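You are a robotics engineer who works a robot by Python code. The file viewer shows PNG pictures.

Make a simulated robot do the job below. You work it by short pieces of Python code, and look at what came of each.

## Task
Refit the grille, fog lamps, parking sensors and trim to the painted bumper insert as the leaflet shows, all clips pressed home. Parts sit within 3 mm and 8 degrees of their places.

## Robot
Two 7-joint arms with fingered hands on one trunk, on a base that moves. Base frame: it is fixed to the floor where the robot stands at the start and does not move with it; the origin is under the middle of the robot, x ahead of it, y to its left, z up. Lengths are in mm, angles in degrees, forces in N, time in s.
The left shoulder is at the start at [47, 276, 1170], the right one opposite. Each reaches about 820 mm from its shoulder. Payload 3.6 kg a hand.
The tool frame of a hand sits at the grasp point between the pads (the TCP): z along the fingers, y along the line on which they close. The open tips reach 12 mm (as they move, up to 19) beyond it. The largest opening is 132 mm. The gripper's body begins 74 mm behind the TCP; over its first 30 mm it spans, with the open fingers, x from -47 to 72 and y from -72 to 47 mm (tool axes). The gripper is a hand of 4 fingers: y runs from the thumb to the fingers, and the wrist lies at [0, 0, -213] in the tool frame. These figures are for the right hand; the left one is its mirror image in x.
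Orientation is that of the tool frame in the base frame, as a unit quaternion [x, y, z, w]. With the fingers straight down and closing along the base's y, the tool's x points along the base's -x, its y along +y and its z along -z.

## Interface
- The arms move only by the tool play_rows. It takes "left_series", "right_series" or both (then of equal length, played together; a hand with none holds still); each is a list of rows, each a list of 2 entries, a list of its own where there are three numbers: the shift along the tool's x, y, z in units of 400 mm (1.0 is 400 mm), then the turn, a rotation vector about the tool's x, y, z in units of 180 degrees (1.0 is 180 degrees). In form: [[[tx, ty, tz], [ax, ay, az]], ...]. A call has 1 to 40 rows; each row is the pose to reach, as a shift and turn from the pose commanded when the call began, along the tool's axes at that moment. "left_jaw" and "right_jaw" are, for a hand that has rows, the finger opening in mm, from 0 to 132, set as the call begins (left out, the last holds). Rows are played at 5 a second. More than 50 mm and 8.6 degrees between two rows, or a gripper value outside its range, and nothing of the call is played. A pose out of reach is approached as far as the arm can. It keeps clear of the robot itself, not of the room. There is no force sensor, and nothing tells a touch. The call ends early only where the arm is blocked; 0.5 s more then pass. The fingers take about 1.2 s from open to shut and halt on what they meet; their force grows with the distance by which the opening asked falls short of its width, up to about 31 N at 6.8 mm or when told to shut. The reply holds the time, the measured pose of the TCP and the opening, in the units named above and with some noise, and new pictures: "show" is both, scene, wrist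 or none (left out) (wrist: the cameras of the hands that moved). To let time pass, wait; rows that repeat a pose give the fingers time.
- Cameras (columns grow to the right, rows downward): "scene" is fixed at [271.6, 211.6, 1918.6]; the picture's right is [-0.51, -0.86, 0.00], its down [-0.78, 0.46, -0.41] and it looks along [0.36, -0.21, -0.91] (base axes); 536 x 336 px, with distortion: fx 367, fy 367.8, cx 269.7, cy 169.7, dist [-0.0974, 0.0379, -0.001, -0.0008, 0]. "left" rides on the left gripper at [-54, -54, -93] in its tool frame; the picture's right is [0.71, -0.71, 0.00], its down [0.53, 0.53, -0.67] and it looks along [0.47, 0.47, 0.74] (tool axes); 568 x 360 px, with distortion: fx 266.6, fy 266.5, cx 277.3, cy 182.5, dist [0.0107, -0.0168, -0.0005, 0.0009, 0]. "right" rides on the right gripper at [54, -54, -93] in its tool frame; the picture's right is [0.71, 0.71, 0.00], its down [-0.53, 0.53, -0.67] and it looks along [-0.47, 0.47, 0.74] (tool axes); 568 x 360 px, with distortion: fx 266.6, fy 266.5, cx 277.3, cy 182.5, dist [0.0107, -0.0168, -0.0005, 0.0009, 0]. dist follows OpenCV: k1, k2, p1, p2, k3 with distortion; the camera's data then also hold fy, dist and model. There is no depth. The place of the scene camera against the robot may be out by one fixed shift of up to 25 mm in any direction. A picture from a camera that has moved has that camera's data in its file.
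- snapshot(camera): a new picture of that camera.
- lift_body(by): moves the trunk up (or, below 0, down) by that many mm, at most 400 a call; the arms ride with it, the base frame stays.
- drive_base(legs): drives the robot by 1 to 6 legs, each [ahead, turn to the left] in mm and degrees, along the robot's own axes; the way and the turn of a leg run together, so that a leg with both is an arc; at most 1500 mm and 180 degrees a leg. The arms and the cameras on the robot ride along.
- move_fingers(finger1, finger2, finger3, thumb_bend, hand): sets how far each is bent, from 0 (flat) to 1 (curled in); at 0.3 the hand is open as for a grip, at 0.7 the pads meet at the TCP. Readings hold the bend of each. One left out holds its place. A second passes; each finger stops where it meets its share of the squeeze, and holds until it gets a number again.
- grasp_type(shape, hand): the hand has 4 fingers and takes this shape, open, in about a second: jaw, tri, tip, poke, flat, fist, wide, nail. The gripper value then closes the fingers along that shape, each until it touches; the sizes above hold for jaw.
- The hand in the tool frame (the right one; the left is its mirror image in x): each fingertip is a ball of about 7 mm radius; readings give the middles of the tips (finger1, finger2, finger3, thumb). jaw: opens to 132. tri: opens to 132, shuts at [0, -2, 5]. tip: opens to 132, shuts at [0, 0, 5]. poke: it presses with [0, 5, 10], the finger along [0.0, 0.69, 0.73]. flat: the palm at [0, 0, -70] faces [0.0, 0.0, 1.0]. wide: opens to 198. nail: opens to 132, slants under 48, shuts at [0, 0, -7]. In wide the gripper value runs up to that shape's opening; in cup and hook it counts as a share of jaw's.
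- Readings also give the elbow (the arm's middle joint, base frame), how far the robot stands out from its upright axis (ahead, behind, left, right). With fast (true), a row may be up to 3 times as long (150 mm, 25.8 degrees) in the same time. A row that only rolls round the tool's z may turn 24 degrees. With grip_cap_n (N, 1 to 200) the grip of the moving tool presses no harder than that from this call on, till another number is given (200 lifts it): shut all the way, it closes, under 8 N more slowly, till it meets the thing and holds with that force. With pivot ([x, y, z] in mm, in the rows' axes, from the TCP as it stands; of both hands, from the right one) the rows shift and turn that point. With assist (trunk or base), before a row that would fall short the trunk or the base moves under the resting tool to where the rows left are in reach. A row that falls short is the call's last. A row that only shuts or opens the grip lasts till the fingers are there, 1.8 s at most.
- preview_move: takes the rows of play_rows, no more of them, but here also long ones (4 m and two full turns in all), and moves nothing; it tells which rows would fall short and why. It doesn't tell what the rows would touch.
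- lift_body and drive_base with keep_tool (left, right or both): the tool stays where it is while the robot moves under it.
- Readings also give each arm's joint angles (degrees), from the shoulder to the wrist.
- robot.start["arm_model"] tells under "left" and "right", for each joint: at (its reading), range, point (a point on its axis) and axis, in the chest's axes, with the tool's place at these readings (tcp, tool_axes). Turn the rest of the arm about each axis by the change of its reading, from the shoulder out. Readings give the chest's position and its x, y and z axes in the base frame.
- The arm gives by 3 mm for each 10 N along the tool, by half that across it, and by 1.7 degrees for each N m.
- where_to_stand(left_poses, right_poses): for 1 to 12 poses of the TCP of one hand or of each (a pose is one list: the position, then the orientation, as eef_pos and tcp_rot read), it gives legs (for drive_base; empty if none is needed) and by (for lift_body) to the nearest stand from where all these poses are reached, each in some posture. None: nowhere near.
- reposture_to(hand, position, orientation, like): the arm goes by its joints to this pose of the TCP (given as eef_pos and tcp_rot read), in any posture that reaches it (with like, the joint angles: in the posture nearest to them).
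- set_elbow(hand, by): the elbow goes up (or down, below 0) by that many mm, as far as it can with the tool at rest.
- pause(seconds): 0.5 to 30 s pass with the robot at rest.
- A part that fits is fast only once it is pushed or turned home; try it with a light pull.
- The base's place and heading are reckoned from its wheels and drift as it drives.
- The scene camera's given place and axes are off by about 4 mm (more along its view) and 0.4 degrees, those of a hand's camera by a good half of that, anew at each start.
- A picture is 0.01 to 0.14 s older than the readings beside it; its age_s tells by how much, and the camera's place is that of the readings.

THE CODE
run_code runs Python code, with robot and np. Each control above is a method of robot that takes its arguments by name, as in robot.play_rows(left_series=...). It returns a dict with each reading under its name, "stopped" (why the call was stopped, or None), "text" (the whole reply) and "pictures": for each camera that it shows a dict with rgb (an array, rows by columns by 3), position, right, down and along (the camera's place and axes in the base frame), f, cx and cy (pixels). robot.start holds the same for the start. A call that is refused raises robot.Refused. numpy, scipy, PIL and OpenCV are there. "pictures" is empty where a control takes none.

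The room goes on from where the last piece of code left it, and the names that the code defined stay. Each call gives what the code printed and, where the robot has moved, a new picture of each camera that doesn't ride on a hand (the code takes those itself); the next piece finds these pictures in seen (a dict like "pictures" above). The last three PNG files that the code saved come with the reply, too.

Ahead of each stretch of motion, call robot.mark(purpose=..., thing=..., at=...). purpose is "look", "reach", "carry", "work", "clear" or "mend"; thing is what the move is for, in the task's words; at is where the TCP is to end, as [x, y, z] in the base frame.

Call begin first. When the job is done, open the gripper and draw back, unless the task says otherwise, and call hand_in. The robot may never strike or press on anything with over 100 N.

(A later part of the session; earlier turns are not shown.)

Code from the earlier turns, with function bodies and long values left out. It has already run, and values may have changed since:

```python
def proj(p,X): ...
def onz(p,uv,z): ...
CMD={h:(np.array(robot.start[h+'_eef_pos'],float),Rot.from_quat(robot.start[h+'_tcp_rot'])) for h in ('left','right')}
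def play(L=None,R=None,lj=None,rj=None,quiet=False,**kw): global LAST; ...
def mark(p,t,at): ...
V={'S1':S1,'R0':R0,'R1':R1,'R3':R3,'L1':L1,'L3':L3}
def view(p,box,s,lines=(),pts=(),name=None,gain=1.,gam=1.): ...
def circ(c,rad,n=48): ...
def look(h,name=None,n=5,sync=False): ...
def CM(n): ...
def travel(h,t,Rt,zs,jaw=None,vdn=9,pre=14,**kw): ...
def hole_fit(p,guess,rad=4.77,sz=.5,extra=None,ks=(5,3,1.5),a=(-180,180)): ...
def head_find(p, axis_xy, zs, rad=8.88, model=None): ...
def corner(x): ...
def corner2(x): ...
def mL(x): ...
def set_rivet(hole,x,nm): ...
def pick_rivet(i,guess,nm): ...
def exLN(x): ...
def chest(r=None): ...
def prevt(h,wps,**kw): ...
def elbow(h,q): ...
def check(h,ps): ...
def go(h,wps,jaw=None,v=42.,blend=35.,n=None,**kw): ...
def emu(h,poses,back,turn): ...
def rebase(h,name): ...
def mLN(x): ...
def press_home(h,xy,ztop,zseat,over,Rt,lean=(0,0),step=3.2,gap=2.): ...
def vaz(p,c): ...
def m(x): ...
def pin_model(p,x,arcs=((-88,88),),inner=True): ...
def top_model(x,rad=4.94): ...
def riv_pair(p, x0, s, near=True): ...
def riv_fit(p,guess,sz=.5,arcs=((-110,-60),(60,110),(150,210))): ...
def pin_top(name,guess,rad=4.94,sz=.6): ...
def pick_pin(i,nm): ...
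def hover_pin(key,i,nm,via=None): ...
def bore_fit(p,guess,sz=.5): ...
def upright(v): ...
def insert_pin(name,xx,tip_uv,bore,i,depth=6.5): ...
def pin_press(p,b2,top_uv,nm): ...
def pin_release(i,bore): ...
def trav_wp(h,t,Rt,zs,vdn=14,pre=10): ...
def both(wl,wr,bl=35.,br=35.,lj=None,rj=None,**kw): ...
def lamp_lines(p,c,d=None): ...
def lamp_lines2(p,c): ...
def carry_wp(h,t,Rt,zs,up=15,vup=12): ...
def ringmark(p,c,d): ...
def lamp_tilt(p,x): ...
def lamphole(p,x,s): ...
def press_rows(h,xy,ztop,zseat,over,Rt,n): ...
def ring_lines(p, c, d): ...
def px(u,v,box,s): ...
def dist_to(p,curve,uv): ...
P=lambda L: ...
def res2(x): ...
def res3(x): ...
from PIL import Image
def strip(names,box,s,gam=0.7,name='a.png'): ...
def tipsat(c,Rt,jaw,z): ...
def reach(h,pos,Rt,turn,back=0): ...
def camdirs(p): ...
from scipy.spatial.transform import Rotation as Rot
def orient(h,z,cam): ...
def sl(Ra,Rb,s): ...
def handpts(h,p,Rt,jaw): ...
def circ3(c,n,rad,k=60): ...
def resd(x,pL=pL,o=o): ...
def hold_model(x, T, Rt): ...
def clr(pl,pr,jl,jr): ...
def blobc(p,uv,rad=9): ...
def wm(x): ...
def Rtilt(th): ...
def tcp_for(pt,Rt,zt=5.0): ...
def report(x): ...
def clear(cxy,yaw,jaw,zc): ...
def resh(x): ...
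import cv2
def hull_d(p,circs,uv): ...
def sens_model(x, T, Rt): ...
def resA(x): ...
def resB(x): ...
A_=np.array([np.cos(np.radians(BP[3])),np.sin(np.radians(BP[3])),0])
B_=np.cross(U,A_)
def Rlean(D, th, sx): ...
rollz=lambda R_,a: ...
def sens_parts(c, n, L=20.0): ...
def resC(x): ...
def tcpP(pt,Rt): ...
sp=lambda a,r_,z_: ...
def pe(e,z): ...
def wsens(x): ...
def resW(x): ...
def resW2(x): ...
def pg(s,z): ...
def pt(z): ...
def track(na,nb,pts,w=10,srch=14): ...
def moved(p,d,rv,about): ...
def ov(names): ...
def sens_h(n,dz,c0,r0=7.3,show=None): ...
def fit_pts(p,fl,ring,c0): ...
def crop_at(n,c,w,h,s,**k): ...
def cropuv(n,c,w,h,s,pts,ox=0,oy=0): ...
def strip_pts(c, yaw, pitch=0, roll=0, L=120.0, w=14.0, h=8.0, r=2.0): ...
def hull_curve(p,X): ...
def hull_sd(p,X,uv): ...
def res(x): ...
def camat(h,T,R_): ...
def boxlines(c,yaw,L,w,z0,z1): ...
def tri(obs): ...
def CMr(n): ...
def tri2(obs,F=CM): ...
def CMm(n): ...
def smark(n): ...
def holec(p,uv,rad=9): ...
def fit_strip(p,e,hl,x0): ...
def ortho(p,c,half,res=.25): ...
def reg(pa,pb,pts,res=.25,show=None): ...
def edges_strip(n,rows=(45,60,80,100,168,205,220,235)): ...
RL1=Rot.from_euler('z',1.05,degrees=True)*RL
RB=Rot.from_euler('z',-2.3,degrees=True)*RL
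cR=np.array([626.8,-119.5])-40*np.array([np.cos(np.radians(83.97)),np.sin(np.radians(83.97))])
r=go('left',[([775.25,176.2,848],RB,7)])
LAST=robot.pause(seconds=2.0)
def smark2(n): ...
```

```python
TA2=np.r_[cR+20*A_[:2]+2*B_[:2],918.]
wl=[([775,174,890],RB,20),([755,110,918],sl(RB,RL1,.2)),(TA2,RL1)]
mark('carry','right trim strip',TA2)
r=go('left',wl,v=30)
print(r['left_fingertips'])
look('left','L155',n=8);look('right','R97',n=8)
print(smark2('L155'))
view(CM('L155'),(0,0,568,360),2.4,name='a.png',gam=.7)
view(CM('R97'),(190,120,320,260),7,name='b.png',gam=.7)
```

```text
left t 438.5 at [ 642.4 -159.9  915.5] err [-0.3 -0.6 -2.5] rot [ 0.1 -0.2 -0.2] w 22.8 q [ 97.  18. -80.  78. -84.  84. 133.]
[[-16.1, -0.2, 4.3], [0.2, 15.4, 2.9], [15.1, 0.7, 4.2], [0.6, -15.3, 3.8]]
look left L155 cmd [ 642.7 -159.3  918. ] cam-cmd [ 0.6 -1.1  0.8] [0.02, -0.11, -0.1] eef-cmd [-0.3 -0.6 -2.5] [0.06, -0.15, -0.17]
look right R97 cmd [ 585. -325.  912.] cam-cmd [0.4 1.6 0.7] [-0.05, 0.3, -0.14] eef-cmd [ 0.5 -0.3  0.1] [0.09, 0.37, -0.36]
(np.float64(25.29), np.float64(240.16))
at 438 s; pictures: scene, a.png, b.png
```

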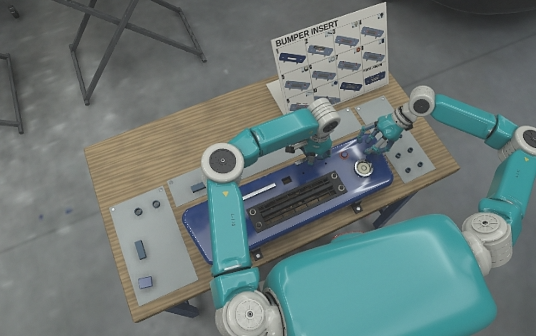

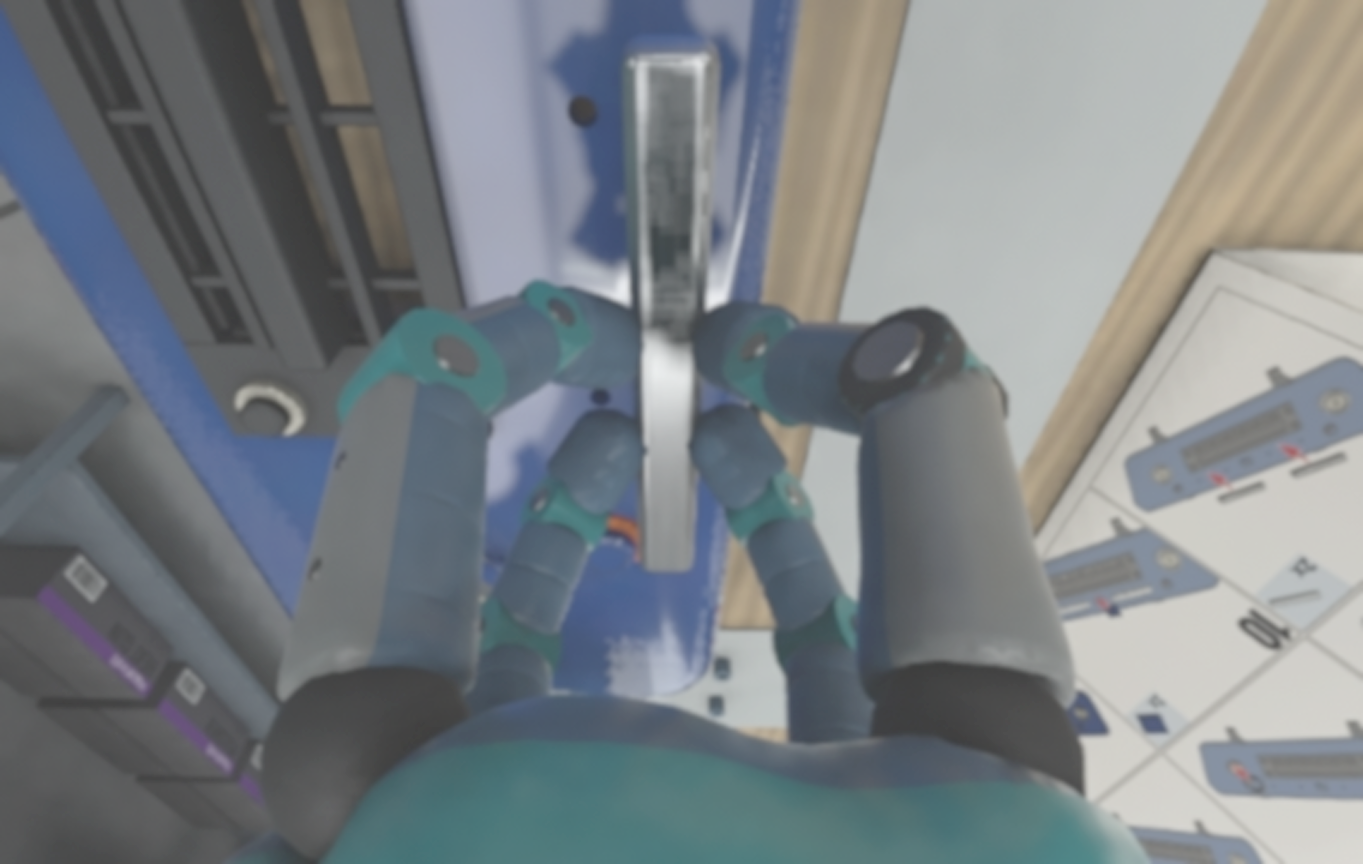

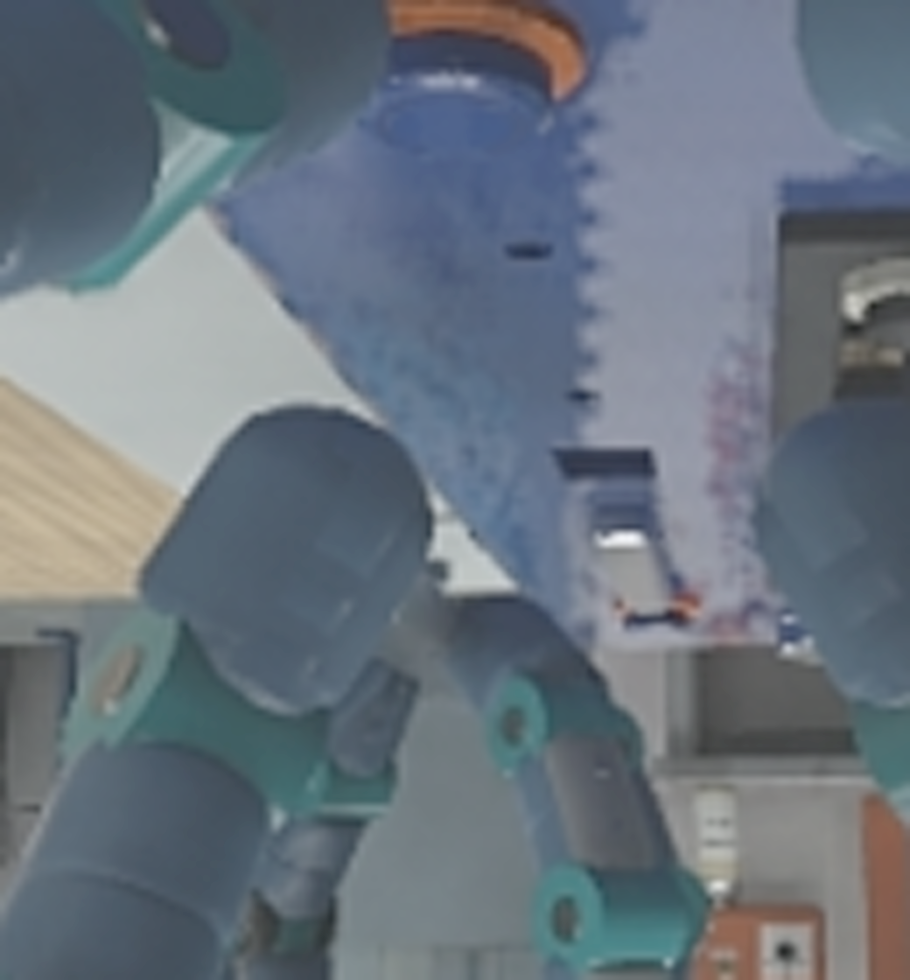

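```python
p=CM('L155');T,Rt=CMD['left']
a=view(p,(225,5,315,95),10,gam=.8);b=view(p,(230,140,310,252),8,gam=.8)
Image.fromarray(np.hstack([a[:896],b])).save('a.png')
print(np.round(edges_strip('L155',(32,45,60,80,100,168,205,220,232)),1).tolist())
g=p['rgb'].astype(float)
for v in (32,45,60,80,100):
    print(v,np.round((g[v-1:v+2,254:306,2]-g[v-1:v+2,254:306,0]).mean(0)).astype(int).tolist())
print('near',[(10+i,int(q[0]),int(q[2]-q[0])) for i,q in enumerate(g[10:34,274:286].mean(1))])
print('far',[(231+i,int(q[0]),int(q[2]-q[0])) for i,q in enumerate(g[231:244,273:282].mean(1))])
```

```text
[[258.6, 32.0, -7.7], [299.6, 32.0, 13.3], [258.6, 45.0, -8.0], [298.6, 45.0, 9.0], [259.3, 60.0, -7.7], [297.8, 60.0, 7.0], [259.6, 80.0, -6.3], [296.7, 80.0, 5.7], [260.9, 100.0, -6.7], [295.9, 100.0, 9.7], [264.3, 168.0, -9.0], [291.8, 168.0, 9.3], [265.2, 205.0, -12.7], [289.8, 205.0, 17.0], [259.5, 220.0, -7.0], [289.2, 220.0, 17.3], [263.7, 232.0, -19.7], [288.6, 232.0, 16.3]]
32 [49, 48, 47, 43, 36, 29, 22, 18, 15, 12, 10, 7, 7, 6, 6, 6, 6, 6, 7, 6, 7, 7, 6, 6, 6, 6, 6, 6, 6, 6, 6, 6, 6, 6, 6, 6, 5, 5, 4, 3, 1, 0, -1, 0, 6, 16, 29, 40, 46, 48, 46, 44]
45 [49, 49, 48, 45, 39, 31, 24, 18, 16, 13, 11, 9, 8, 8, 7, 6, 6, 6, 6, 6, 7, 6, 7, 7, 6, 7, 6, 6, 6, 6, 6, 6, 7, 6, 6, 5, 5, 4, 3, 2, 0, -1, 0, 4, 11, 20, 28, 31, 31, 29, 27, 26]
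60 [51, 50, 49, 47, 42, 35, 28, 22, 18, 16, 14, 12, 10, 8, 8, 7, 7, 7, 7, 7, 8, 8, 7, 7, 7, 7, 7, 7, 7, 6, 7, 7, 7, 6, 6, 5, 5, 4, 3, 1, 0, 0, 1, 7, 14, 20, 24, 24, 24, 24, 23, 24]
80 [47, 46, 44, 42, 39, 35, 28, 23, 19, 17, 15, 13, 10, 9, 8, 7, 7, 7, 7, 7, 7, 7, 7, 7, 7, 7, 7, 6, 5, 5, 6, 6, 7, 6, 5, 5, 4, 3, 2, 1, 1, 3, 7, 13, 18, 21, 22, 21, 21, 23, 24, 26]
100 [46, 46, 46, 45, 45, 42, 38, 31, 25, 20, 17, 14, 11, 8, 7, 6, 6, 7, 8, 8, 8, 8, 8, 8, 8, 8, 7, 7, 6, 7, 7, 7, 7, 5, 4, 4, 3, 2, 3, 2, 5, 11, 20, 30, 34, 34, 31, 28, 26, 24, 21, 18]
near [(10, 42, 49), (11, 41, 50), (12, 41, 51), (13, 42, 53), (14, 45, 56), (15, 50, 58), (16, 54, 57), (17, 58, 54), (18, 62, 48), (19, 67, 41), (20, 73, 34), (21, 85, 26), (22, 113, 18), (23, 136, 12), (24, 138, 9), (25, 140, 7), (26, 149, 6), (27, 141, 6), (28, 123, 6), (29, 110, 6), (30, 100, 6), (31, 92, 6), (32, 87, 5), (33, 85, 6)]
far [(231, 110, 4), (232, 110, 3), (233, 109, 4), (234, 109, 4), (235, 108, 5), (236, 104, 9), (237, 93, 18), (238, 76, 33), (239, 62, 47), (240, 57, 56), (241, 56, 60), (242, 56, 61), (243, 57, 60)]
at 438 s; pictures: a.png
```

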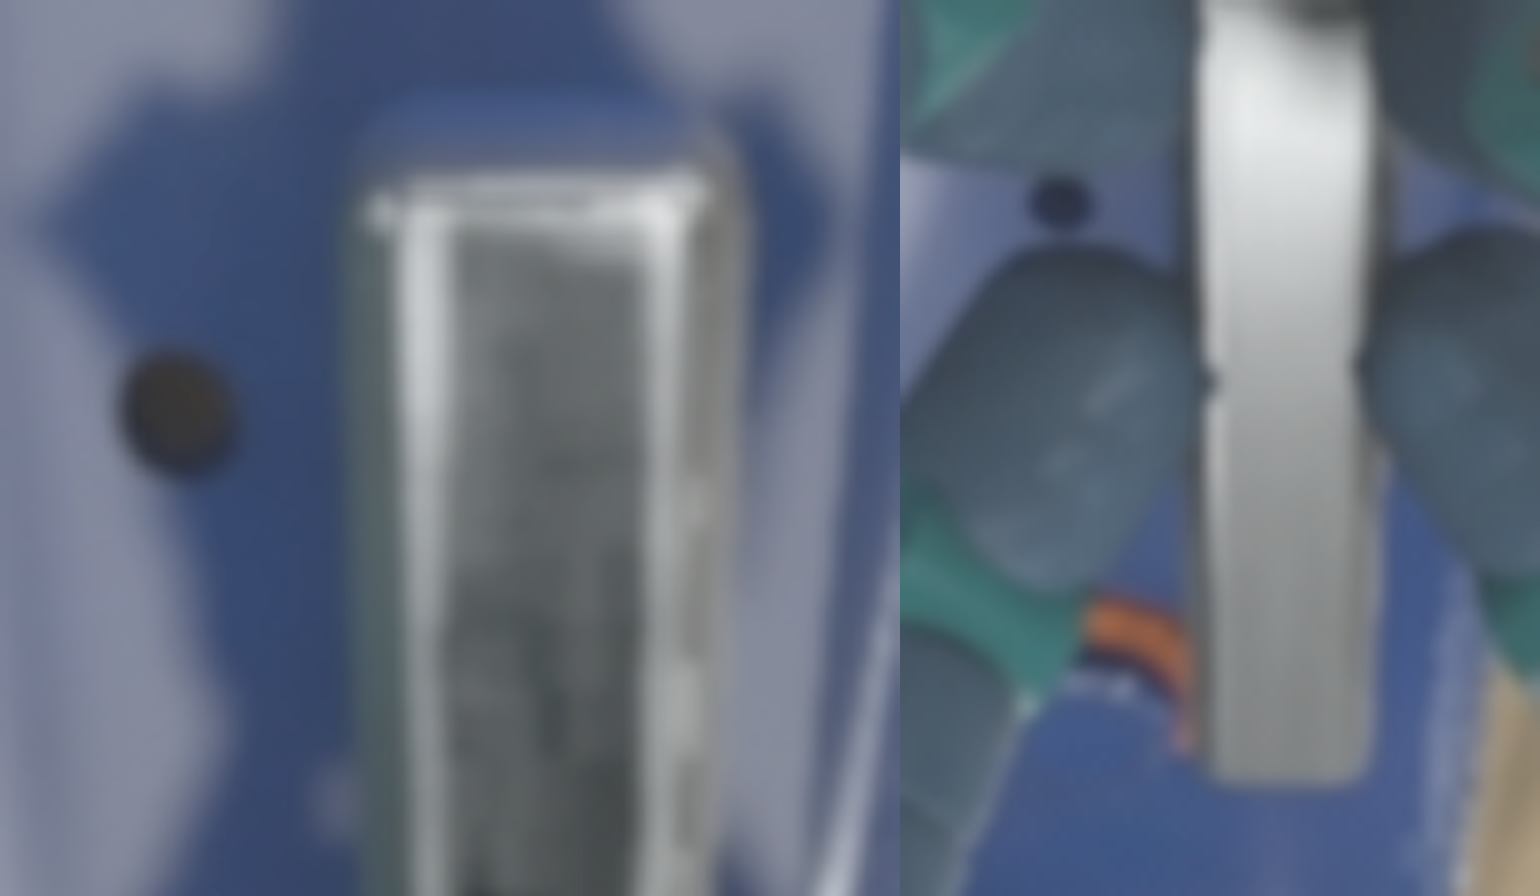

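```python
box=(225,5,315,95);s=10;hn=P([(178,413)])[0]
box=(230,140,310,252);s=8;hf=P([(1061-900,203)])[0]
for z in (859.9,861):
    a,b=onz(p,hn,z),onz(p,hf,z)
    print(z,np.round(a,2),np.round(b,2),'d',np.linalg.norm(a-b).round(2),'yaw',np.degrees(np.arctan2(*(a-b)[1::-1])).round(2))
hN,hF=onz(p,hn,859.9),onz(p,hf,859.9)
e155=np.array([(258.5,32),(299.9,32),(258.7,45),(299.2,45),(259.3,60),(298.4,60),(259.7,80),(297.0,80),(260.9,100),(295.9,100),(264.3,168),(291.8,168),(265.2,205),(289.8,205),(289.2,220),(288.6,232),(277,237.9),(279,14.4)])
o=fit_strip(p,e155,27.2,[T[0],T[1],T[2]-5,85,0,14]);print(np.round(o.x,2).tolist(),np.round(o.fun,1))
xs=o.x;d=xs[:3]-T;print('offset a,b,z',d@A_,d@B_,d[2])
Rs=Rot.from_euler('ZYX',[xs[3],xs[4],0],degrees=True)
pegs=xs[:3]+Rs.apply([[40,0,-17],[-40,0,-17]]);print(pegs)
dy=np.degrees(np.arctan2(*(hN-hF)[1::-1]))-xs[3]
RL2=Rot.from_euler('z',dy,degrees=True)*Rt
off=Rot.from_euler('z',dy,degrees=True).apply(pegs.mean(0)-T)
TB=(hN+hF)/2-off;print('dyaw',dy,'T at peg contact',TB)
view(p,(207,0,347,270),4,[hull_curve(p,strip_pts(xs[:3],xs[3],xs[4]))],name='a.png',gam=.7)
```

```text
859.9 [ 626.8 -119.   859.9] [ 618.6 -198.3  859.9] d 79.81 yaw 84.11
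861 [ 626.9 -118.7  861. ] [ 618.8 -197.5  861. ] d 79.24 yaw 84.11
[642.49, -157.64, 913.23, 84.98, -0.5, 14.0] [-0.1  0.2  0.2  0.2  0.1  0.2  0.5 -0.1  0.1 -0.  -0.8 -0.4 -0.2 -0.3 -0.1  0.   0.  -0.4  0.3 -0.3  0. ]
offset a,b,z -0.36957184551210537 1.595826051665464 -4.767554596602622
[[ 646.  -117.6  896.6]
 [ 639.  -197.3  895.9]]
dyaw -0.8767696911550047 T at peg contact [ 622.8 -160.4  881.7]
at 438 s; pictures: a.png
```

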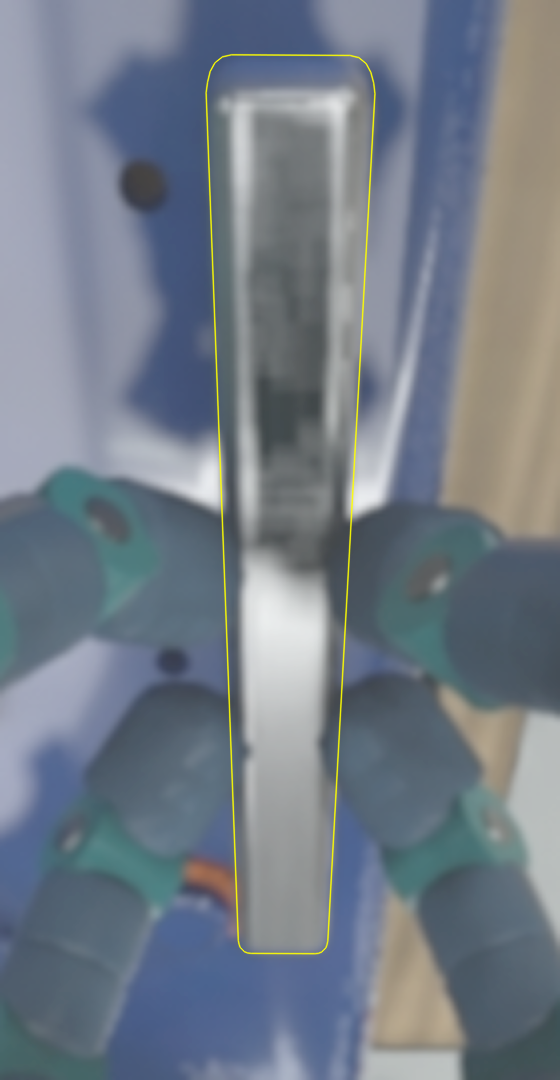

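```python
mark('carry','right trim strip',[622.8,-160.4,874])
r=go('left',[([624,-160.3,899],RL2,16),([622.8,-160.4,887.5],RL2,8)],blend=6)
look('left','L156',n=8);look('right','R98',n=8)
pa=CM('L155');pb=CM('L156')
LM=[(onz(pa,np.array([345/2.4,116/2.4]),863.9),6),(onz(pa,np.array([390/2.4,283/2.4]),863.9),5),(onz(pa,np.array([268/2.4,408/2.4]),866),13),(onz(pa,np.array([330/2.4,125/2.4]),863.9),8)]
print(np.round(reg(pa,pb,LM,show='c.png'),2).tolist())
print(np.round(edges_strip('L156',(32,45,60,205,220,232)),1).tolist())
g=pb['rgb'].astype(float)
print('near',[(16+i,int(q[0]),int(q[2]-q[0])) for i,q in enumerate(g[16:30,274:286].mean(1))])
print('far',[(234+i,int(q[0]),int(q[2]-q[0])) for i,q in enumerate(g[234:244,273:282].mean(1))])
view(pb,(0,0,568,360),2.4,[(proj(pb,circ(x,3.1)),1) for x in (hN,hF)],name='a.png',gam=.7)
Image.fromarray(np.hstack([view(CM(n),(250,145,285,195),18,gam=.8) for n in ('R97','R98')])).save('b.png')
```

```text
left t 440.0 at [ 622.8 -161.2  886.5] err [ 0.  -0.8 -1. ] rot [ 0.1 -0.2  0.3] w 22.8 q [ 95.  17. -82.  81. -87.  81. 137.]
look left L156 cmd [ 622.8 -160.4  887.5] cam-cmd [0.7 0.6 0.6] [0.04, -0.12, 0.27] eef-cmd [ 0.  -0.8 -1. ] [0.05, -0.15, 0.35]
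look right R98 cmd [ 585. -325.  912.] cam-cmd [0.4 1.7 0.7] [-0.05, 0.3, -0.14] eef-cmd [ 0.4 -0.3  0.1] [0.09, 0.37, -0.36]
[[-0.68, 0.85, 0.95], [0.0, 0.0, 0.0], [-0.54, 0.39, 0.94], [-0.42, 0.82, 0.97]]
[[259.2, 32.0, -4.0], [300.0, 32.0, 7.3], [263.6, 45.0, -3.7], [299.1, 45.0, 7.7], [265.3, 60.0, -3.3], [298.4, 60.0, 7.3], [265.8, 205.0, -5.0], [290.2, 205.0, 9.0], [266.2, 220.0, -8.7], [289.1, 220.0, 11.7], [266.2, 232.0, -11.3], [288.5, 232.0, 13.0]]
near [(16, 50, 51), (17, 54, 49), (18, 59, 45), (19, 64, 39), (20, 69, 33), (21, 84, 25), (22, 113, 17), (23, 136, 12), (24, 138, 8), (25, 145, 6), (26, 159, 5), (27, 151, 5), (28, 130, 6), (29, 116, 5)]
far [(234, 102, 7), (235, 102, 7), (236, 99, 8), (237, 91, 12), (238, 74, 18), (239, 60, 24), (240, 58, 20), (241, 68, 3), (242, 80, -21), (243, 92, -44)]
at 440 s; pictures: scene, c.png, a.png, b.png
```

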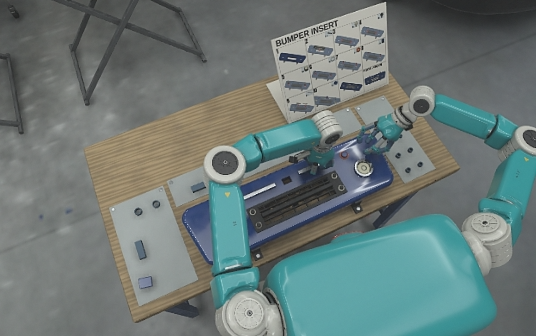

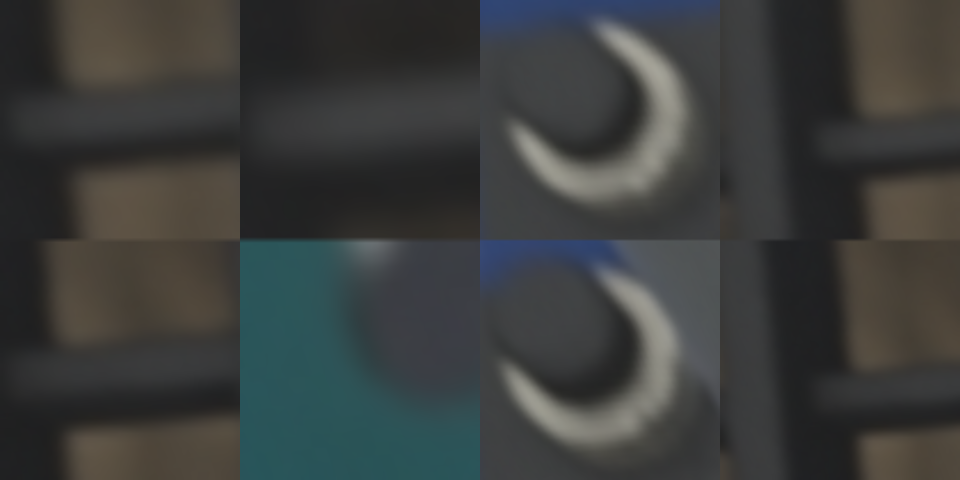

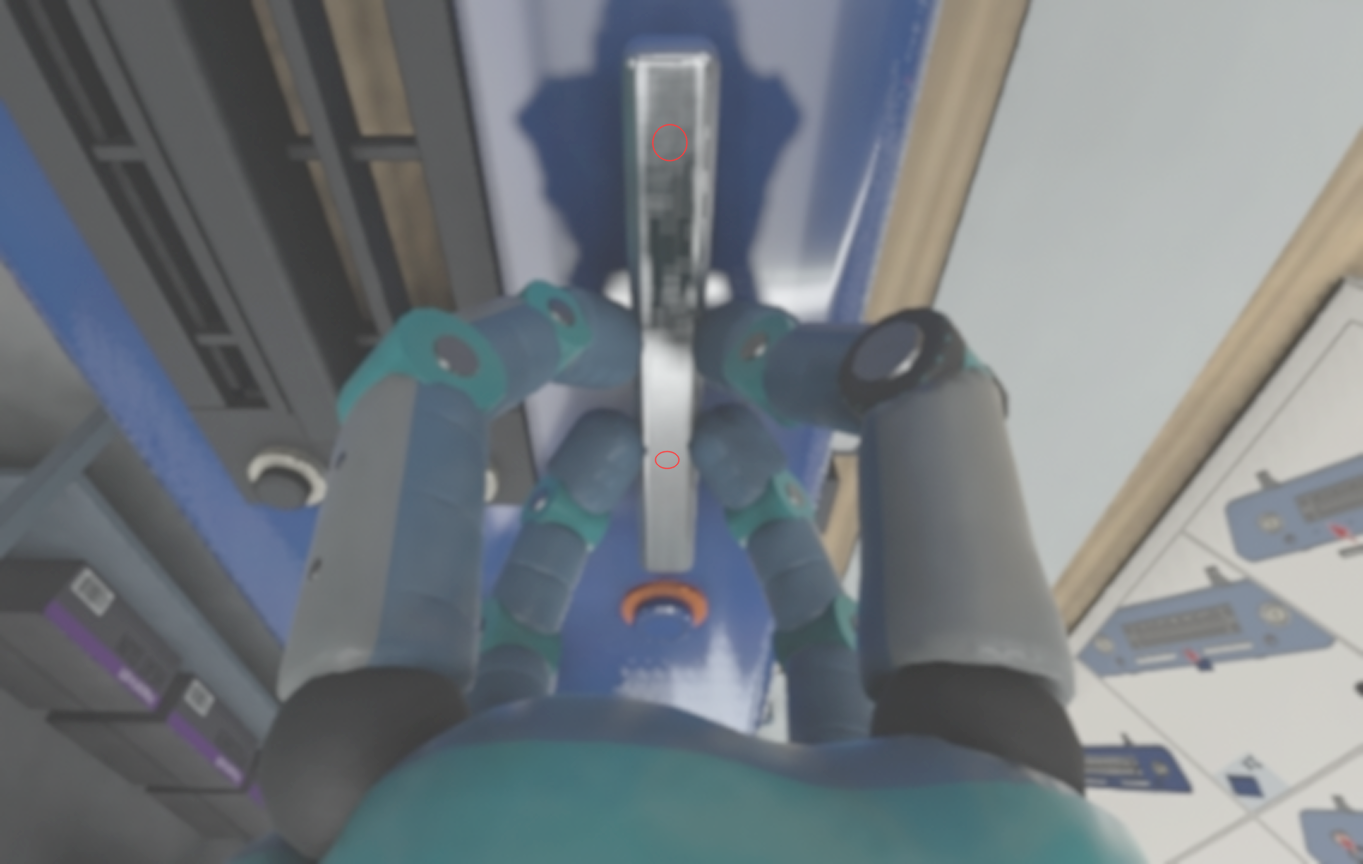

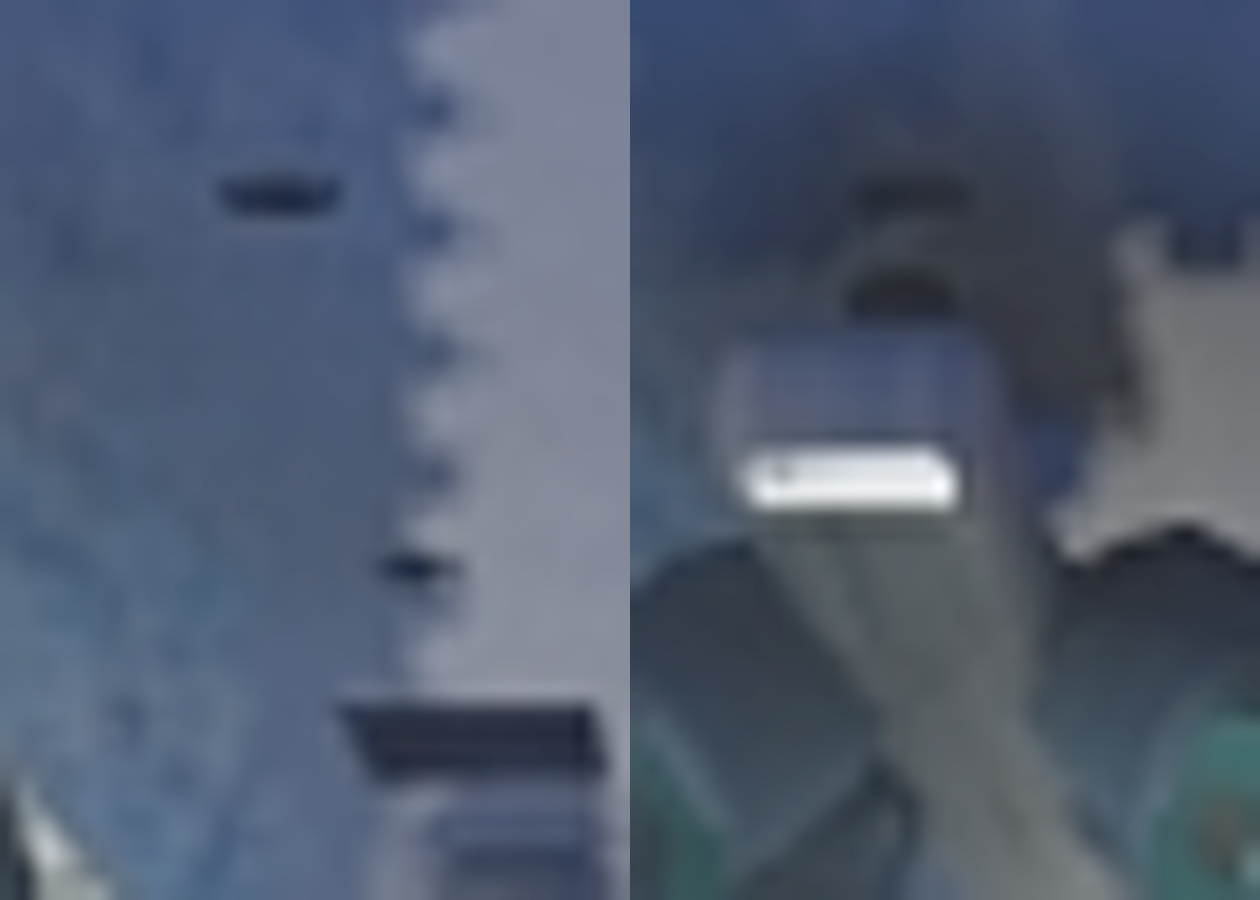

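```python
def edge_line(p,c0,dirv,bs,z,half=5,sign=1):
    nrm=np.array([dirv[1],-dirv[0]]);out=[]
    for b in bs:
        t=np.arange(-half,half+.01,.1);acc=0
        for db in (-2,-1,0,1,2):
            X=np.c_[c0+np.outer(t,nrm)+dirv*(b+db),np.full(len(t),z)]
            uv=proj(p,X).astype(np.float32)
            acc=acc+cv2.remap(p['rgb'].astype(np.float32),uv[None,:,0],uv[None,:,1],cv2.INTER_CUBIC)[0]
        g=acc.mean(1);d=np.gradient(cv2.GaussianBlur(g[None],(0,0),3)[0])*sign;i=np.argmax(d);out.append((b,round(t[i],2),round(d[i]/5,1)))
    return out
dv=(hN-hF)[:2]/np.linalg.norm((hN-hF)[:2]);cm=(hN+hF)[:2]/2;nr=np.array([dv[1],-dv[0]])
for n in ('L155','L156'):
    p=CM(n)
    print(n,'grille foot',edge_line(p,cm-39*nr,dv,(55,45,35,25,15),860.5))
    print(n,'rib',edge_line(p,cm-47*nr,dv,(55,35,25,15),863.9,sign=-1))
p=CM('L156');box=(250,232,305,272);s=16
view(p,box,s,[proj(p,circ(np.r_[hF[:2]-67*dv,862],14.2))],name='a.png',gam=.8)
print(np.round(edges_strip('L155',(32,205,232)),1).tolist())
```

```text
L155 grille foot [(55, np.float64(4.5), np.float32(2.9)), (45, np.float64(4.5), np.float32(2.9)), (35, np.float64(4.5), np.float32(3.1)), (25, np.float64(4.5), np.float32(3.1)), (15, np.float64(4.4), np.float32(3.0))]
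L155 rib [(55, np.float64(2.5), np.float32(1.1)), (35, np.float64(2.4), np.float32(0.7)), (25, np.float64(2.3), np.float32(0.5)), (15, np.float64(-3.0), np.float32(0.4))]
L156 grille foot [(55, np.float64(4.5), np.float32(3.9)), (45, np.float64(4.4), np.float32(4.1)), (35, np.float64(4.4), np.float32(4.3)), (25, np.float64(4.3), np.float32(4.2)), (15, np.float64(4.3), np.float32(4.0))]
L156 rib [(55, np.float64(2.3), np.float32(1.4)), (35, np.float64(2.0), np.float32(0.8)), (25, np.float64(1.5), np.float32(0.5)), (15, np.float64(-4.5), np.float32(0.3))]
[[258.6, 32.0, -7.7], [299.6, 32.0, 13.3], [265.2, 205.0, -12.7], [289.8, 205.0, 17.0], [263.7, 232.0, -19.7], [288.6, 232.0, 16.3]]
at 440 s; pictures: a.png
```

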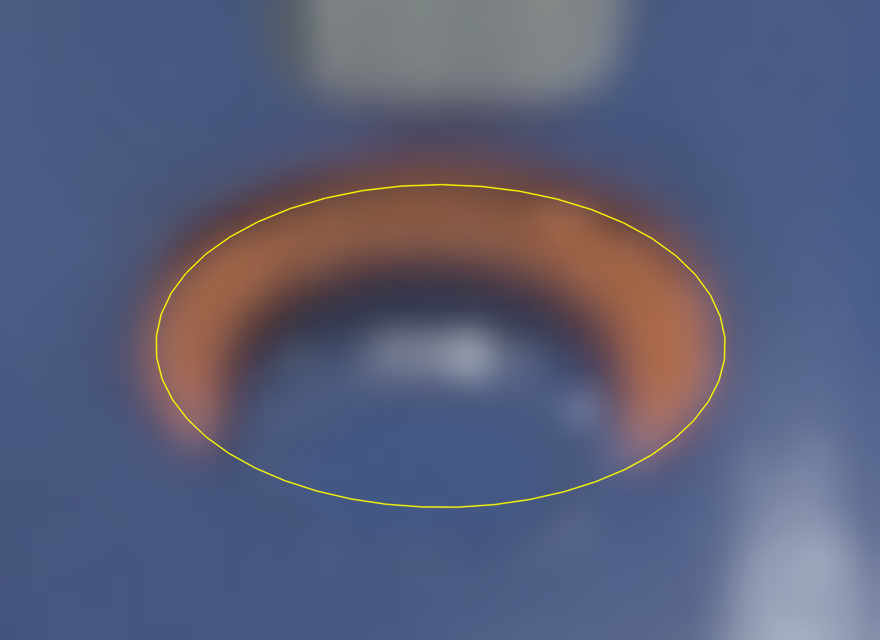

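```python
r=go('left',[([622.45,-159.9,884],RL2,2.5),([622.45,-159.9,878.5],RL2,2)],blend=0)
print(r['left_fingertips'])
look('left','L157',n=8);look('right','R99',n=8)
pb=CM('L157');g=pb['rgb'].astype(float)
print('near',[(16+i,int(q[0]),int(q[2]-q[0])) for i,q in enumerate(g[16:32,274:286].mean(1))])
print('far',[(234+i,int(q[0]),int(q[2]-q[0])) for i,q in enumerate(g[234:244,273:282].mean(1))])
strip(['L156','L157'],(207,0,347,280),4)
Image.fromarray(np.hstack([view(CM(n),(250,145,285,195),18,gam=.8) for n in ('R98','R99')])).save('b.png')
```

```text
left t 441.7 at [ 622.2 -158.9  878. ] err [-0.2  1.  -0.5] rot [ 0.1 -0.2  0.3] w 22.9 q [ 94.  17. -83.  81. -87.  80. 137.]
[[-16.1, -0.2, 4.3], [0.2, 15.4, 2.9], [15.1, 0.7, 4.2], [0.0, -14.3, 3.6]]
look left L157 cmd [ 622.5 -159.9  878.5] cam-cmd [ 1.  -0.   0.4] [-0.0, -0.15, 0.21] eef-cmd [-0.2  1.  -0.5] [0.05, -0.15, 0.35]
look right R99 cmd [ 585. -325.  912.] cam-cmd [0.4 1.6 0.7] [-0.04, 0.3, -0.14] eef-cmd [ 0.4 -0.3  0.1] [0.09, 0.37, -0.36]
near [(16, 47, 43), (17, 52, 43), (18, 58, 42), (19, 64, 38), (20, 70, 34), (21, 82, 28), (22, 99, 22), (23, 107, 17), (24, 111, 13), (25, 134, 9), (26, 154, 8), (27, 147, 7), (28, 129, 6), (29, 117, 6), (30, 115, 5), (31, 116, 5)]
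far [(234, 107, 7), (235, 107, 8), (236, 105, 9), (237, 101, 12), (238, 90, 21), (239, 72, 35), (240, 57, 48), (241, 50, 56), (242, 50, 60), (243, 50, 61)]
at 442 s; pictures: scene, a.png, b.png
```

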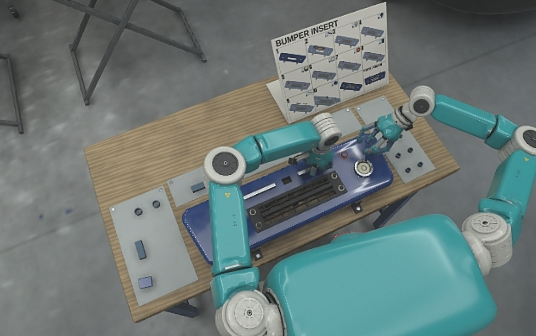

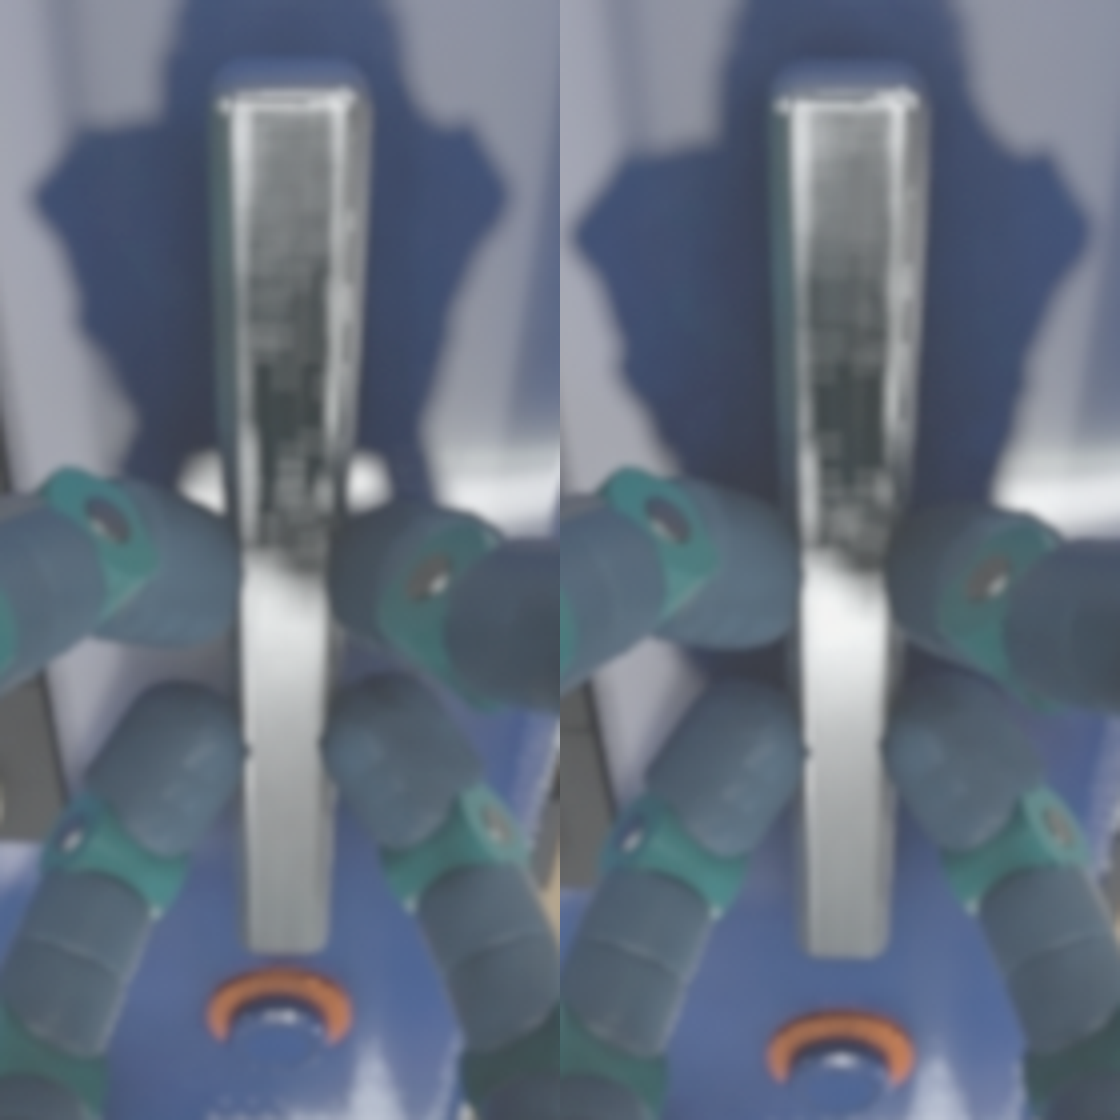

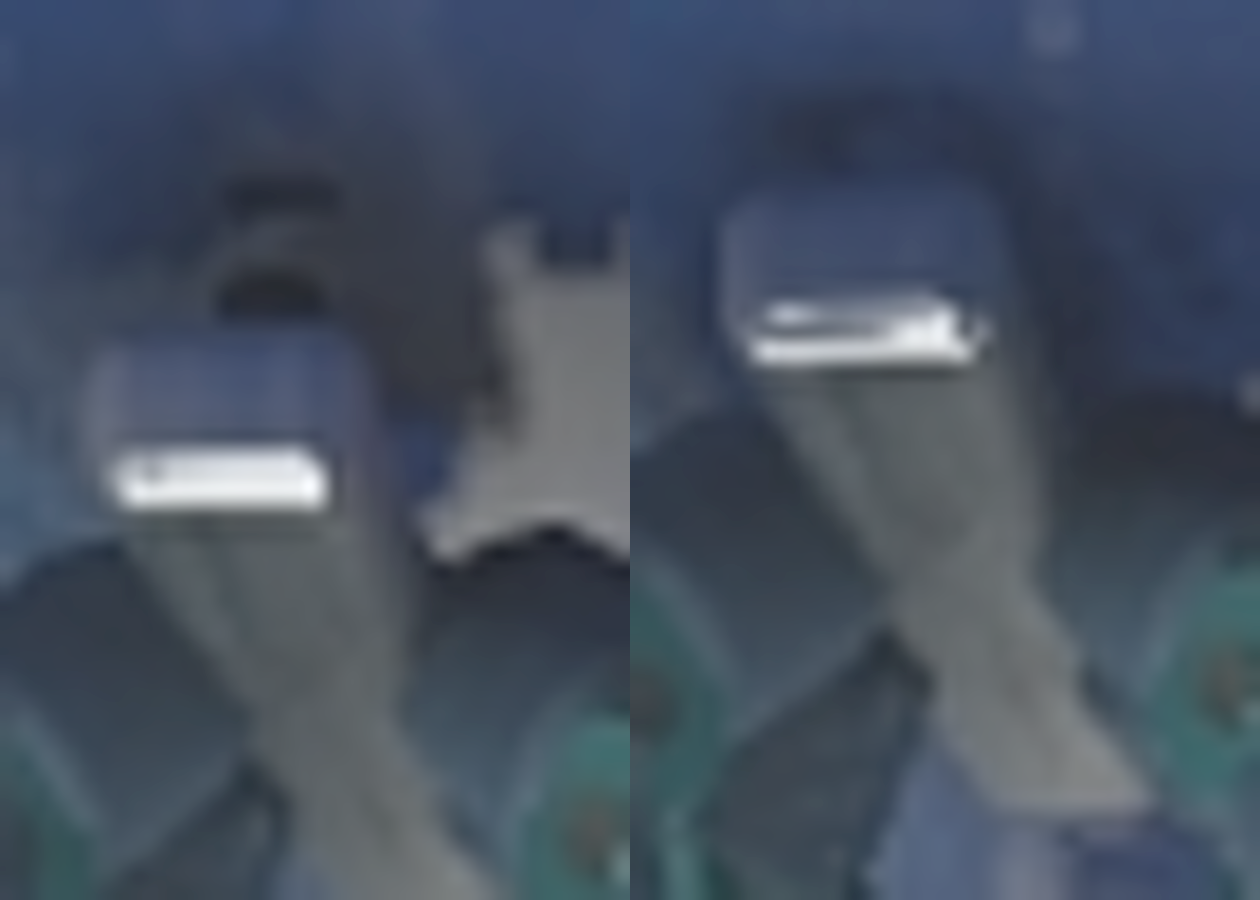

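```python
r=go('left',[([622.45,-159.9,873.7],RL2,2)],blend=0)
print(r['left_fingertips'])
look('left','L158',n=6);look('right','R100',n=8)
mark('clear','right trim strip',[620.5,-178,892])
r=play(L=[CMD['left']],lj=32)
r=go('left',[([622.3,-161.5,887],RL2,9),([620.5,-178,892],RL2,14)],blend=5)
look('left','L159',n=8);look('right','R101',n=8)
strip(['L158','L159'],(207,0,347,280),4)
Image.fromarray(np.hstack([view(CM(n),(250,140,285,190),13,gam=.8) for n in ('R99','R100','R101')])).save('b.png')
```

```text
left t 443.0 at [ 623.2 -159.1  872.8] err [ 0.8  0.8 -0.9] rot [ 0.1 -0.2  0.3] w 22.9 q [ 93.  17. -83.  81. -88.  80. 137.]
[[-16.1, -0.2, 4.3], [0.2, 15.4, 2.9], [15.1, 0.7, 4.2], [0.0, -14.3, 3.6]]
look left L158 cmd [ 622.5 -159.9  873.7] cam-cmd [1.9 0.2 1.2] [0.09, -0.13, 0.32] eef-cmd [ 0.8  0.8 -0.9] [0.05, -0.15, 0.35]
look right R100 cmd [ 585. -325.  912.] cam-cmd [0.4 1.6 0.7] [-0.04, 0.3, -0.14] eef-cmd [ 0.4 -0.4  0. ] [0.09, 0.37, -0.36]
left t 444.3 at [ 623.1 -158.8  872.3] err [ 0.6  1.1 -1.4] rot [ 0.1 -0.2  0.3] w 30.6 q [ 93.  17. -84.  81. -88.  80. 137.]
left t 445.4 at [ 620.7 -178.   891.7] err [ 0.2  0.  -0.3] rot [ 0.1 -0.   0.3] w 31.4 q [ 96.  14. -82.  77. -86.  81. 136.]
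look left L159 cmd [ 620.5 -178.   892. ] cam-cmd [ 1.1 -0.7 -0.4] [0.07, -0.08, 0.3] eef-cmd [ 0.2  0.  -0.3] [0.1, -0.05, 0.35]
look right R101 cmd [ 585. -325.  912.] cam-cmd [0.4 1.6 0.7] [-0.05, 0.3, -0.14] eef-cmd [ 0.4 -0.3  0.1] [0.09, 0.37, -0.36]
at 445 s; pictures: scene, a.png, b.png
```

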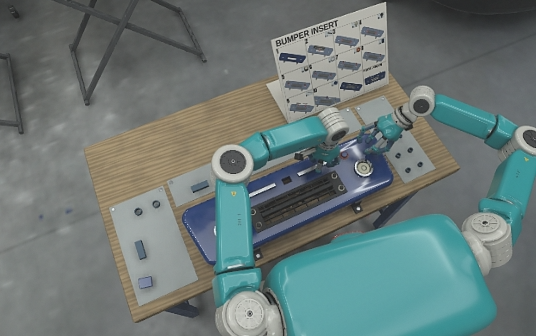

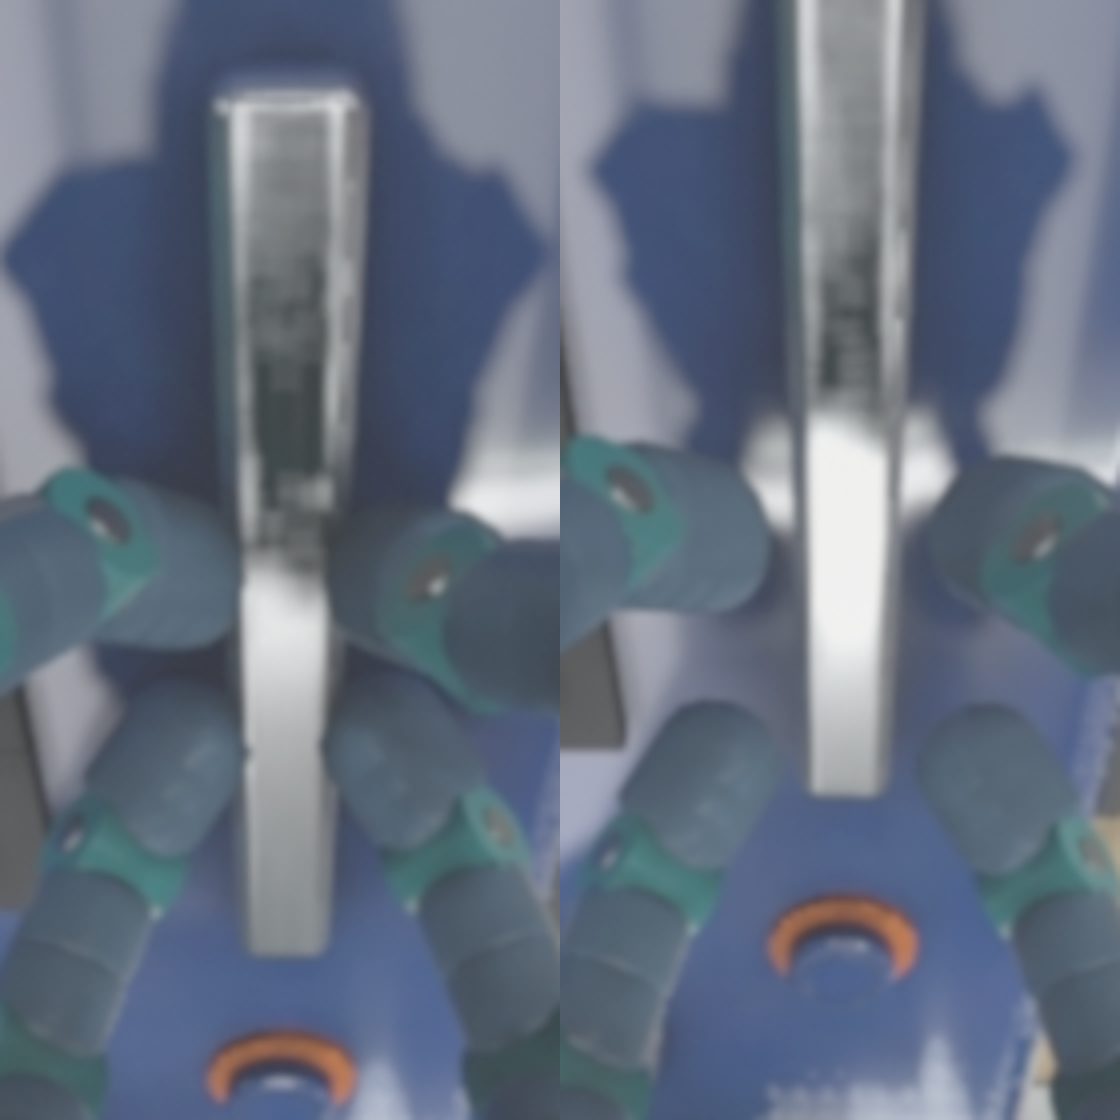

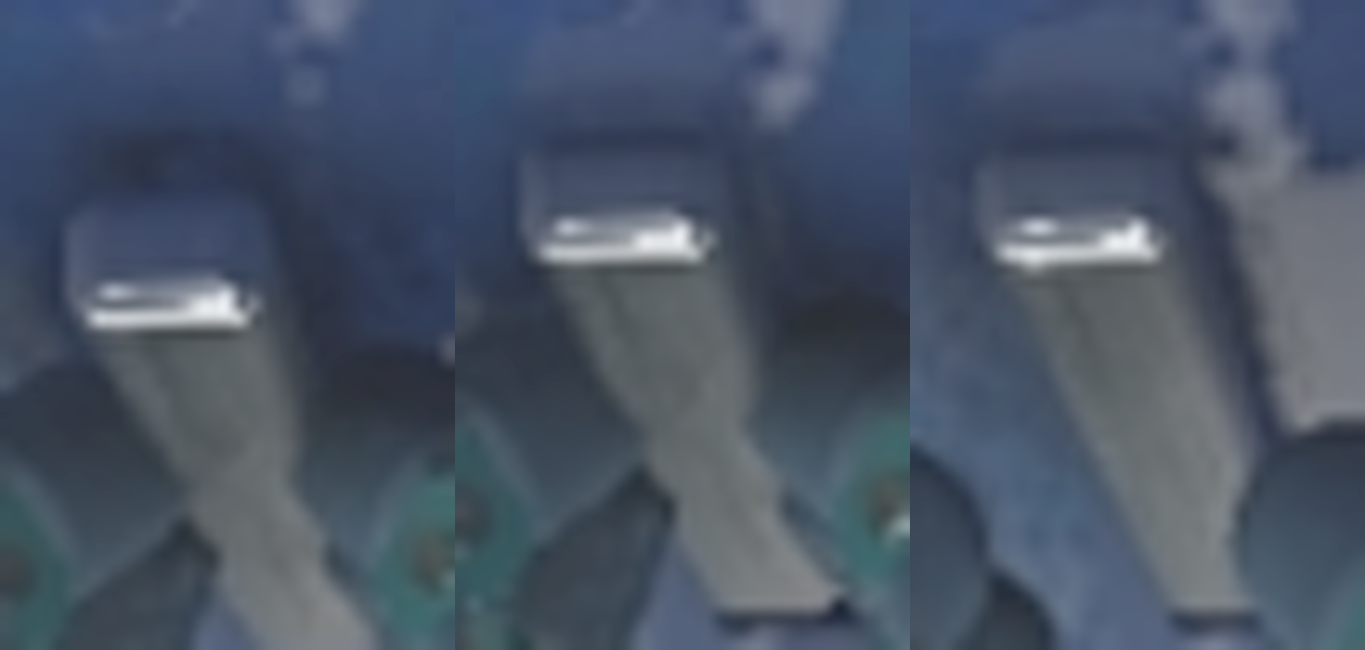

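```python
pf=hF[:2]+[-.4,.3];pn=hN[:2]+[-.4,.3]
mark('work','right trim strip',[*pf,883.5])
r=go('left',[([*pf,889.],RL2,6)],jaw=0,grip_cap_n=12)
r=go('left',[([*pf,873.6],RL2,3.6)])
look('left','L160',n=4);look('right','R102',n=8)
mark('work','right trim strip',[*pn,883.5])
wp=[([*pf,891.],RL2,9),([*pn,891.],RL2,26),([*pn,885.],RL2,6),([*pn,873.6],RL2,3.6)]
r=go('left',wp,blend=[5,5,0])
look('left','L161',n=4);look('right','R103',n=8)
strip(['L160','L161'],(207,0,347,280),4)
Image.fromarray(np.hstack([view(CM(n),(250,135,285,190),13,gam=.8) for n in ('R101','R102','R103')])).save('b.png')
# the cover, from the pictures taken over the first strip
Image.fromarray(np.hstack([view(CM('L132'),(235,180,305,240),10,gam=.8),view(CM('L138'),(225,210,295,270),10,gam=.8)])).save('c.png')
```

```text
left t 446.9 at [ 618.5 -197.9  888.1] err [ 0.3  0.1 -0.9] rot [ 0.1 -0.2  0.3] w 0.2 q [ 96.  10. -82.  71. -86.  82. 134.]
left t 448.2 at [ 618.2 -198.   883.8] err [ 0.   0.  10.2] rot [ 0.  -0.3  0.4] w 0.2 q [ 96.  10. -82.  71. -86.  81. 134.]
look left L160 cmd [ 618.2 -198.   873.6] cam-cmd [ 1.8  0.3 11.1] [-0.06, -0.27, 0.38] eef-cmd [ 0.   0.  10.2] [0.01, -0.26, 0.45]
look right R102 cmd [ 585. -325.  912.] cam-cmd [0.9 1.5 0.6] [-0.05, 0.11, -0.23] eef-cmd [-1.9  0.1  0. ] [-0.02, 0.26, -0.14]
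left t 450.7 at [ 625.7 -118.3  884.1] err [-0.7  0.4 10.5] rot [ 0.  -0.3  0.3] w 0.2 q [ 93.  25. -83.  91. -88.  80. 138.]
look left L161 cmd [ 626.4 -118.7  873.6] cam-cmd [ 1.1  0.3 11.7] [-0.04, -0.34, 0.22] eef-cmd [-0.7  0.4 10.5] [0.01, -0.26, 0.35]
look right R103 cmd [ 585. -325.  912.] cam-cmd [0.8 1.5 0.5] [-0.04, 0.11, -0.23] eef-cmd [-2.1  0.1  0. ] [-0.02, 0.26, -0.14]
at 451 s; pictures: scene, a.png, b.png, c.png
```

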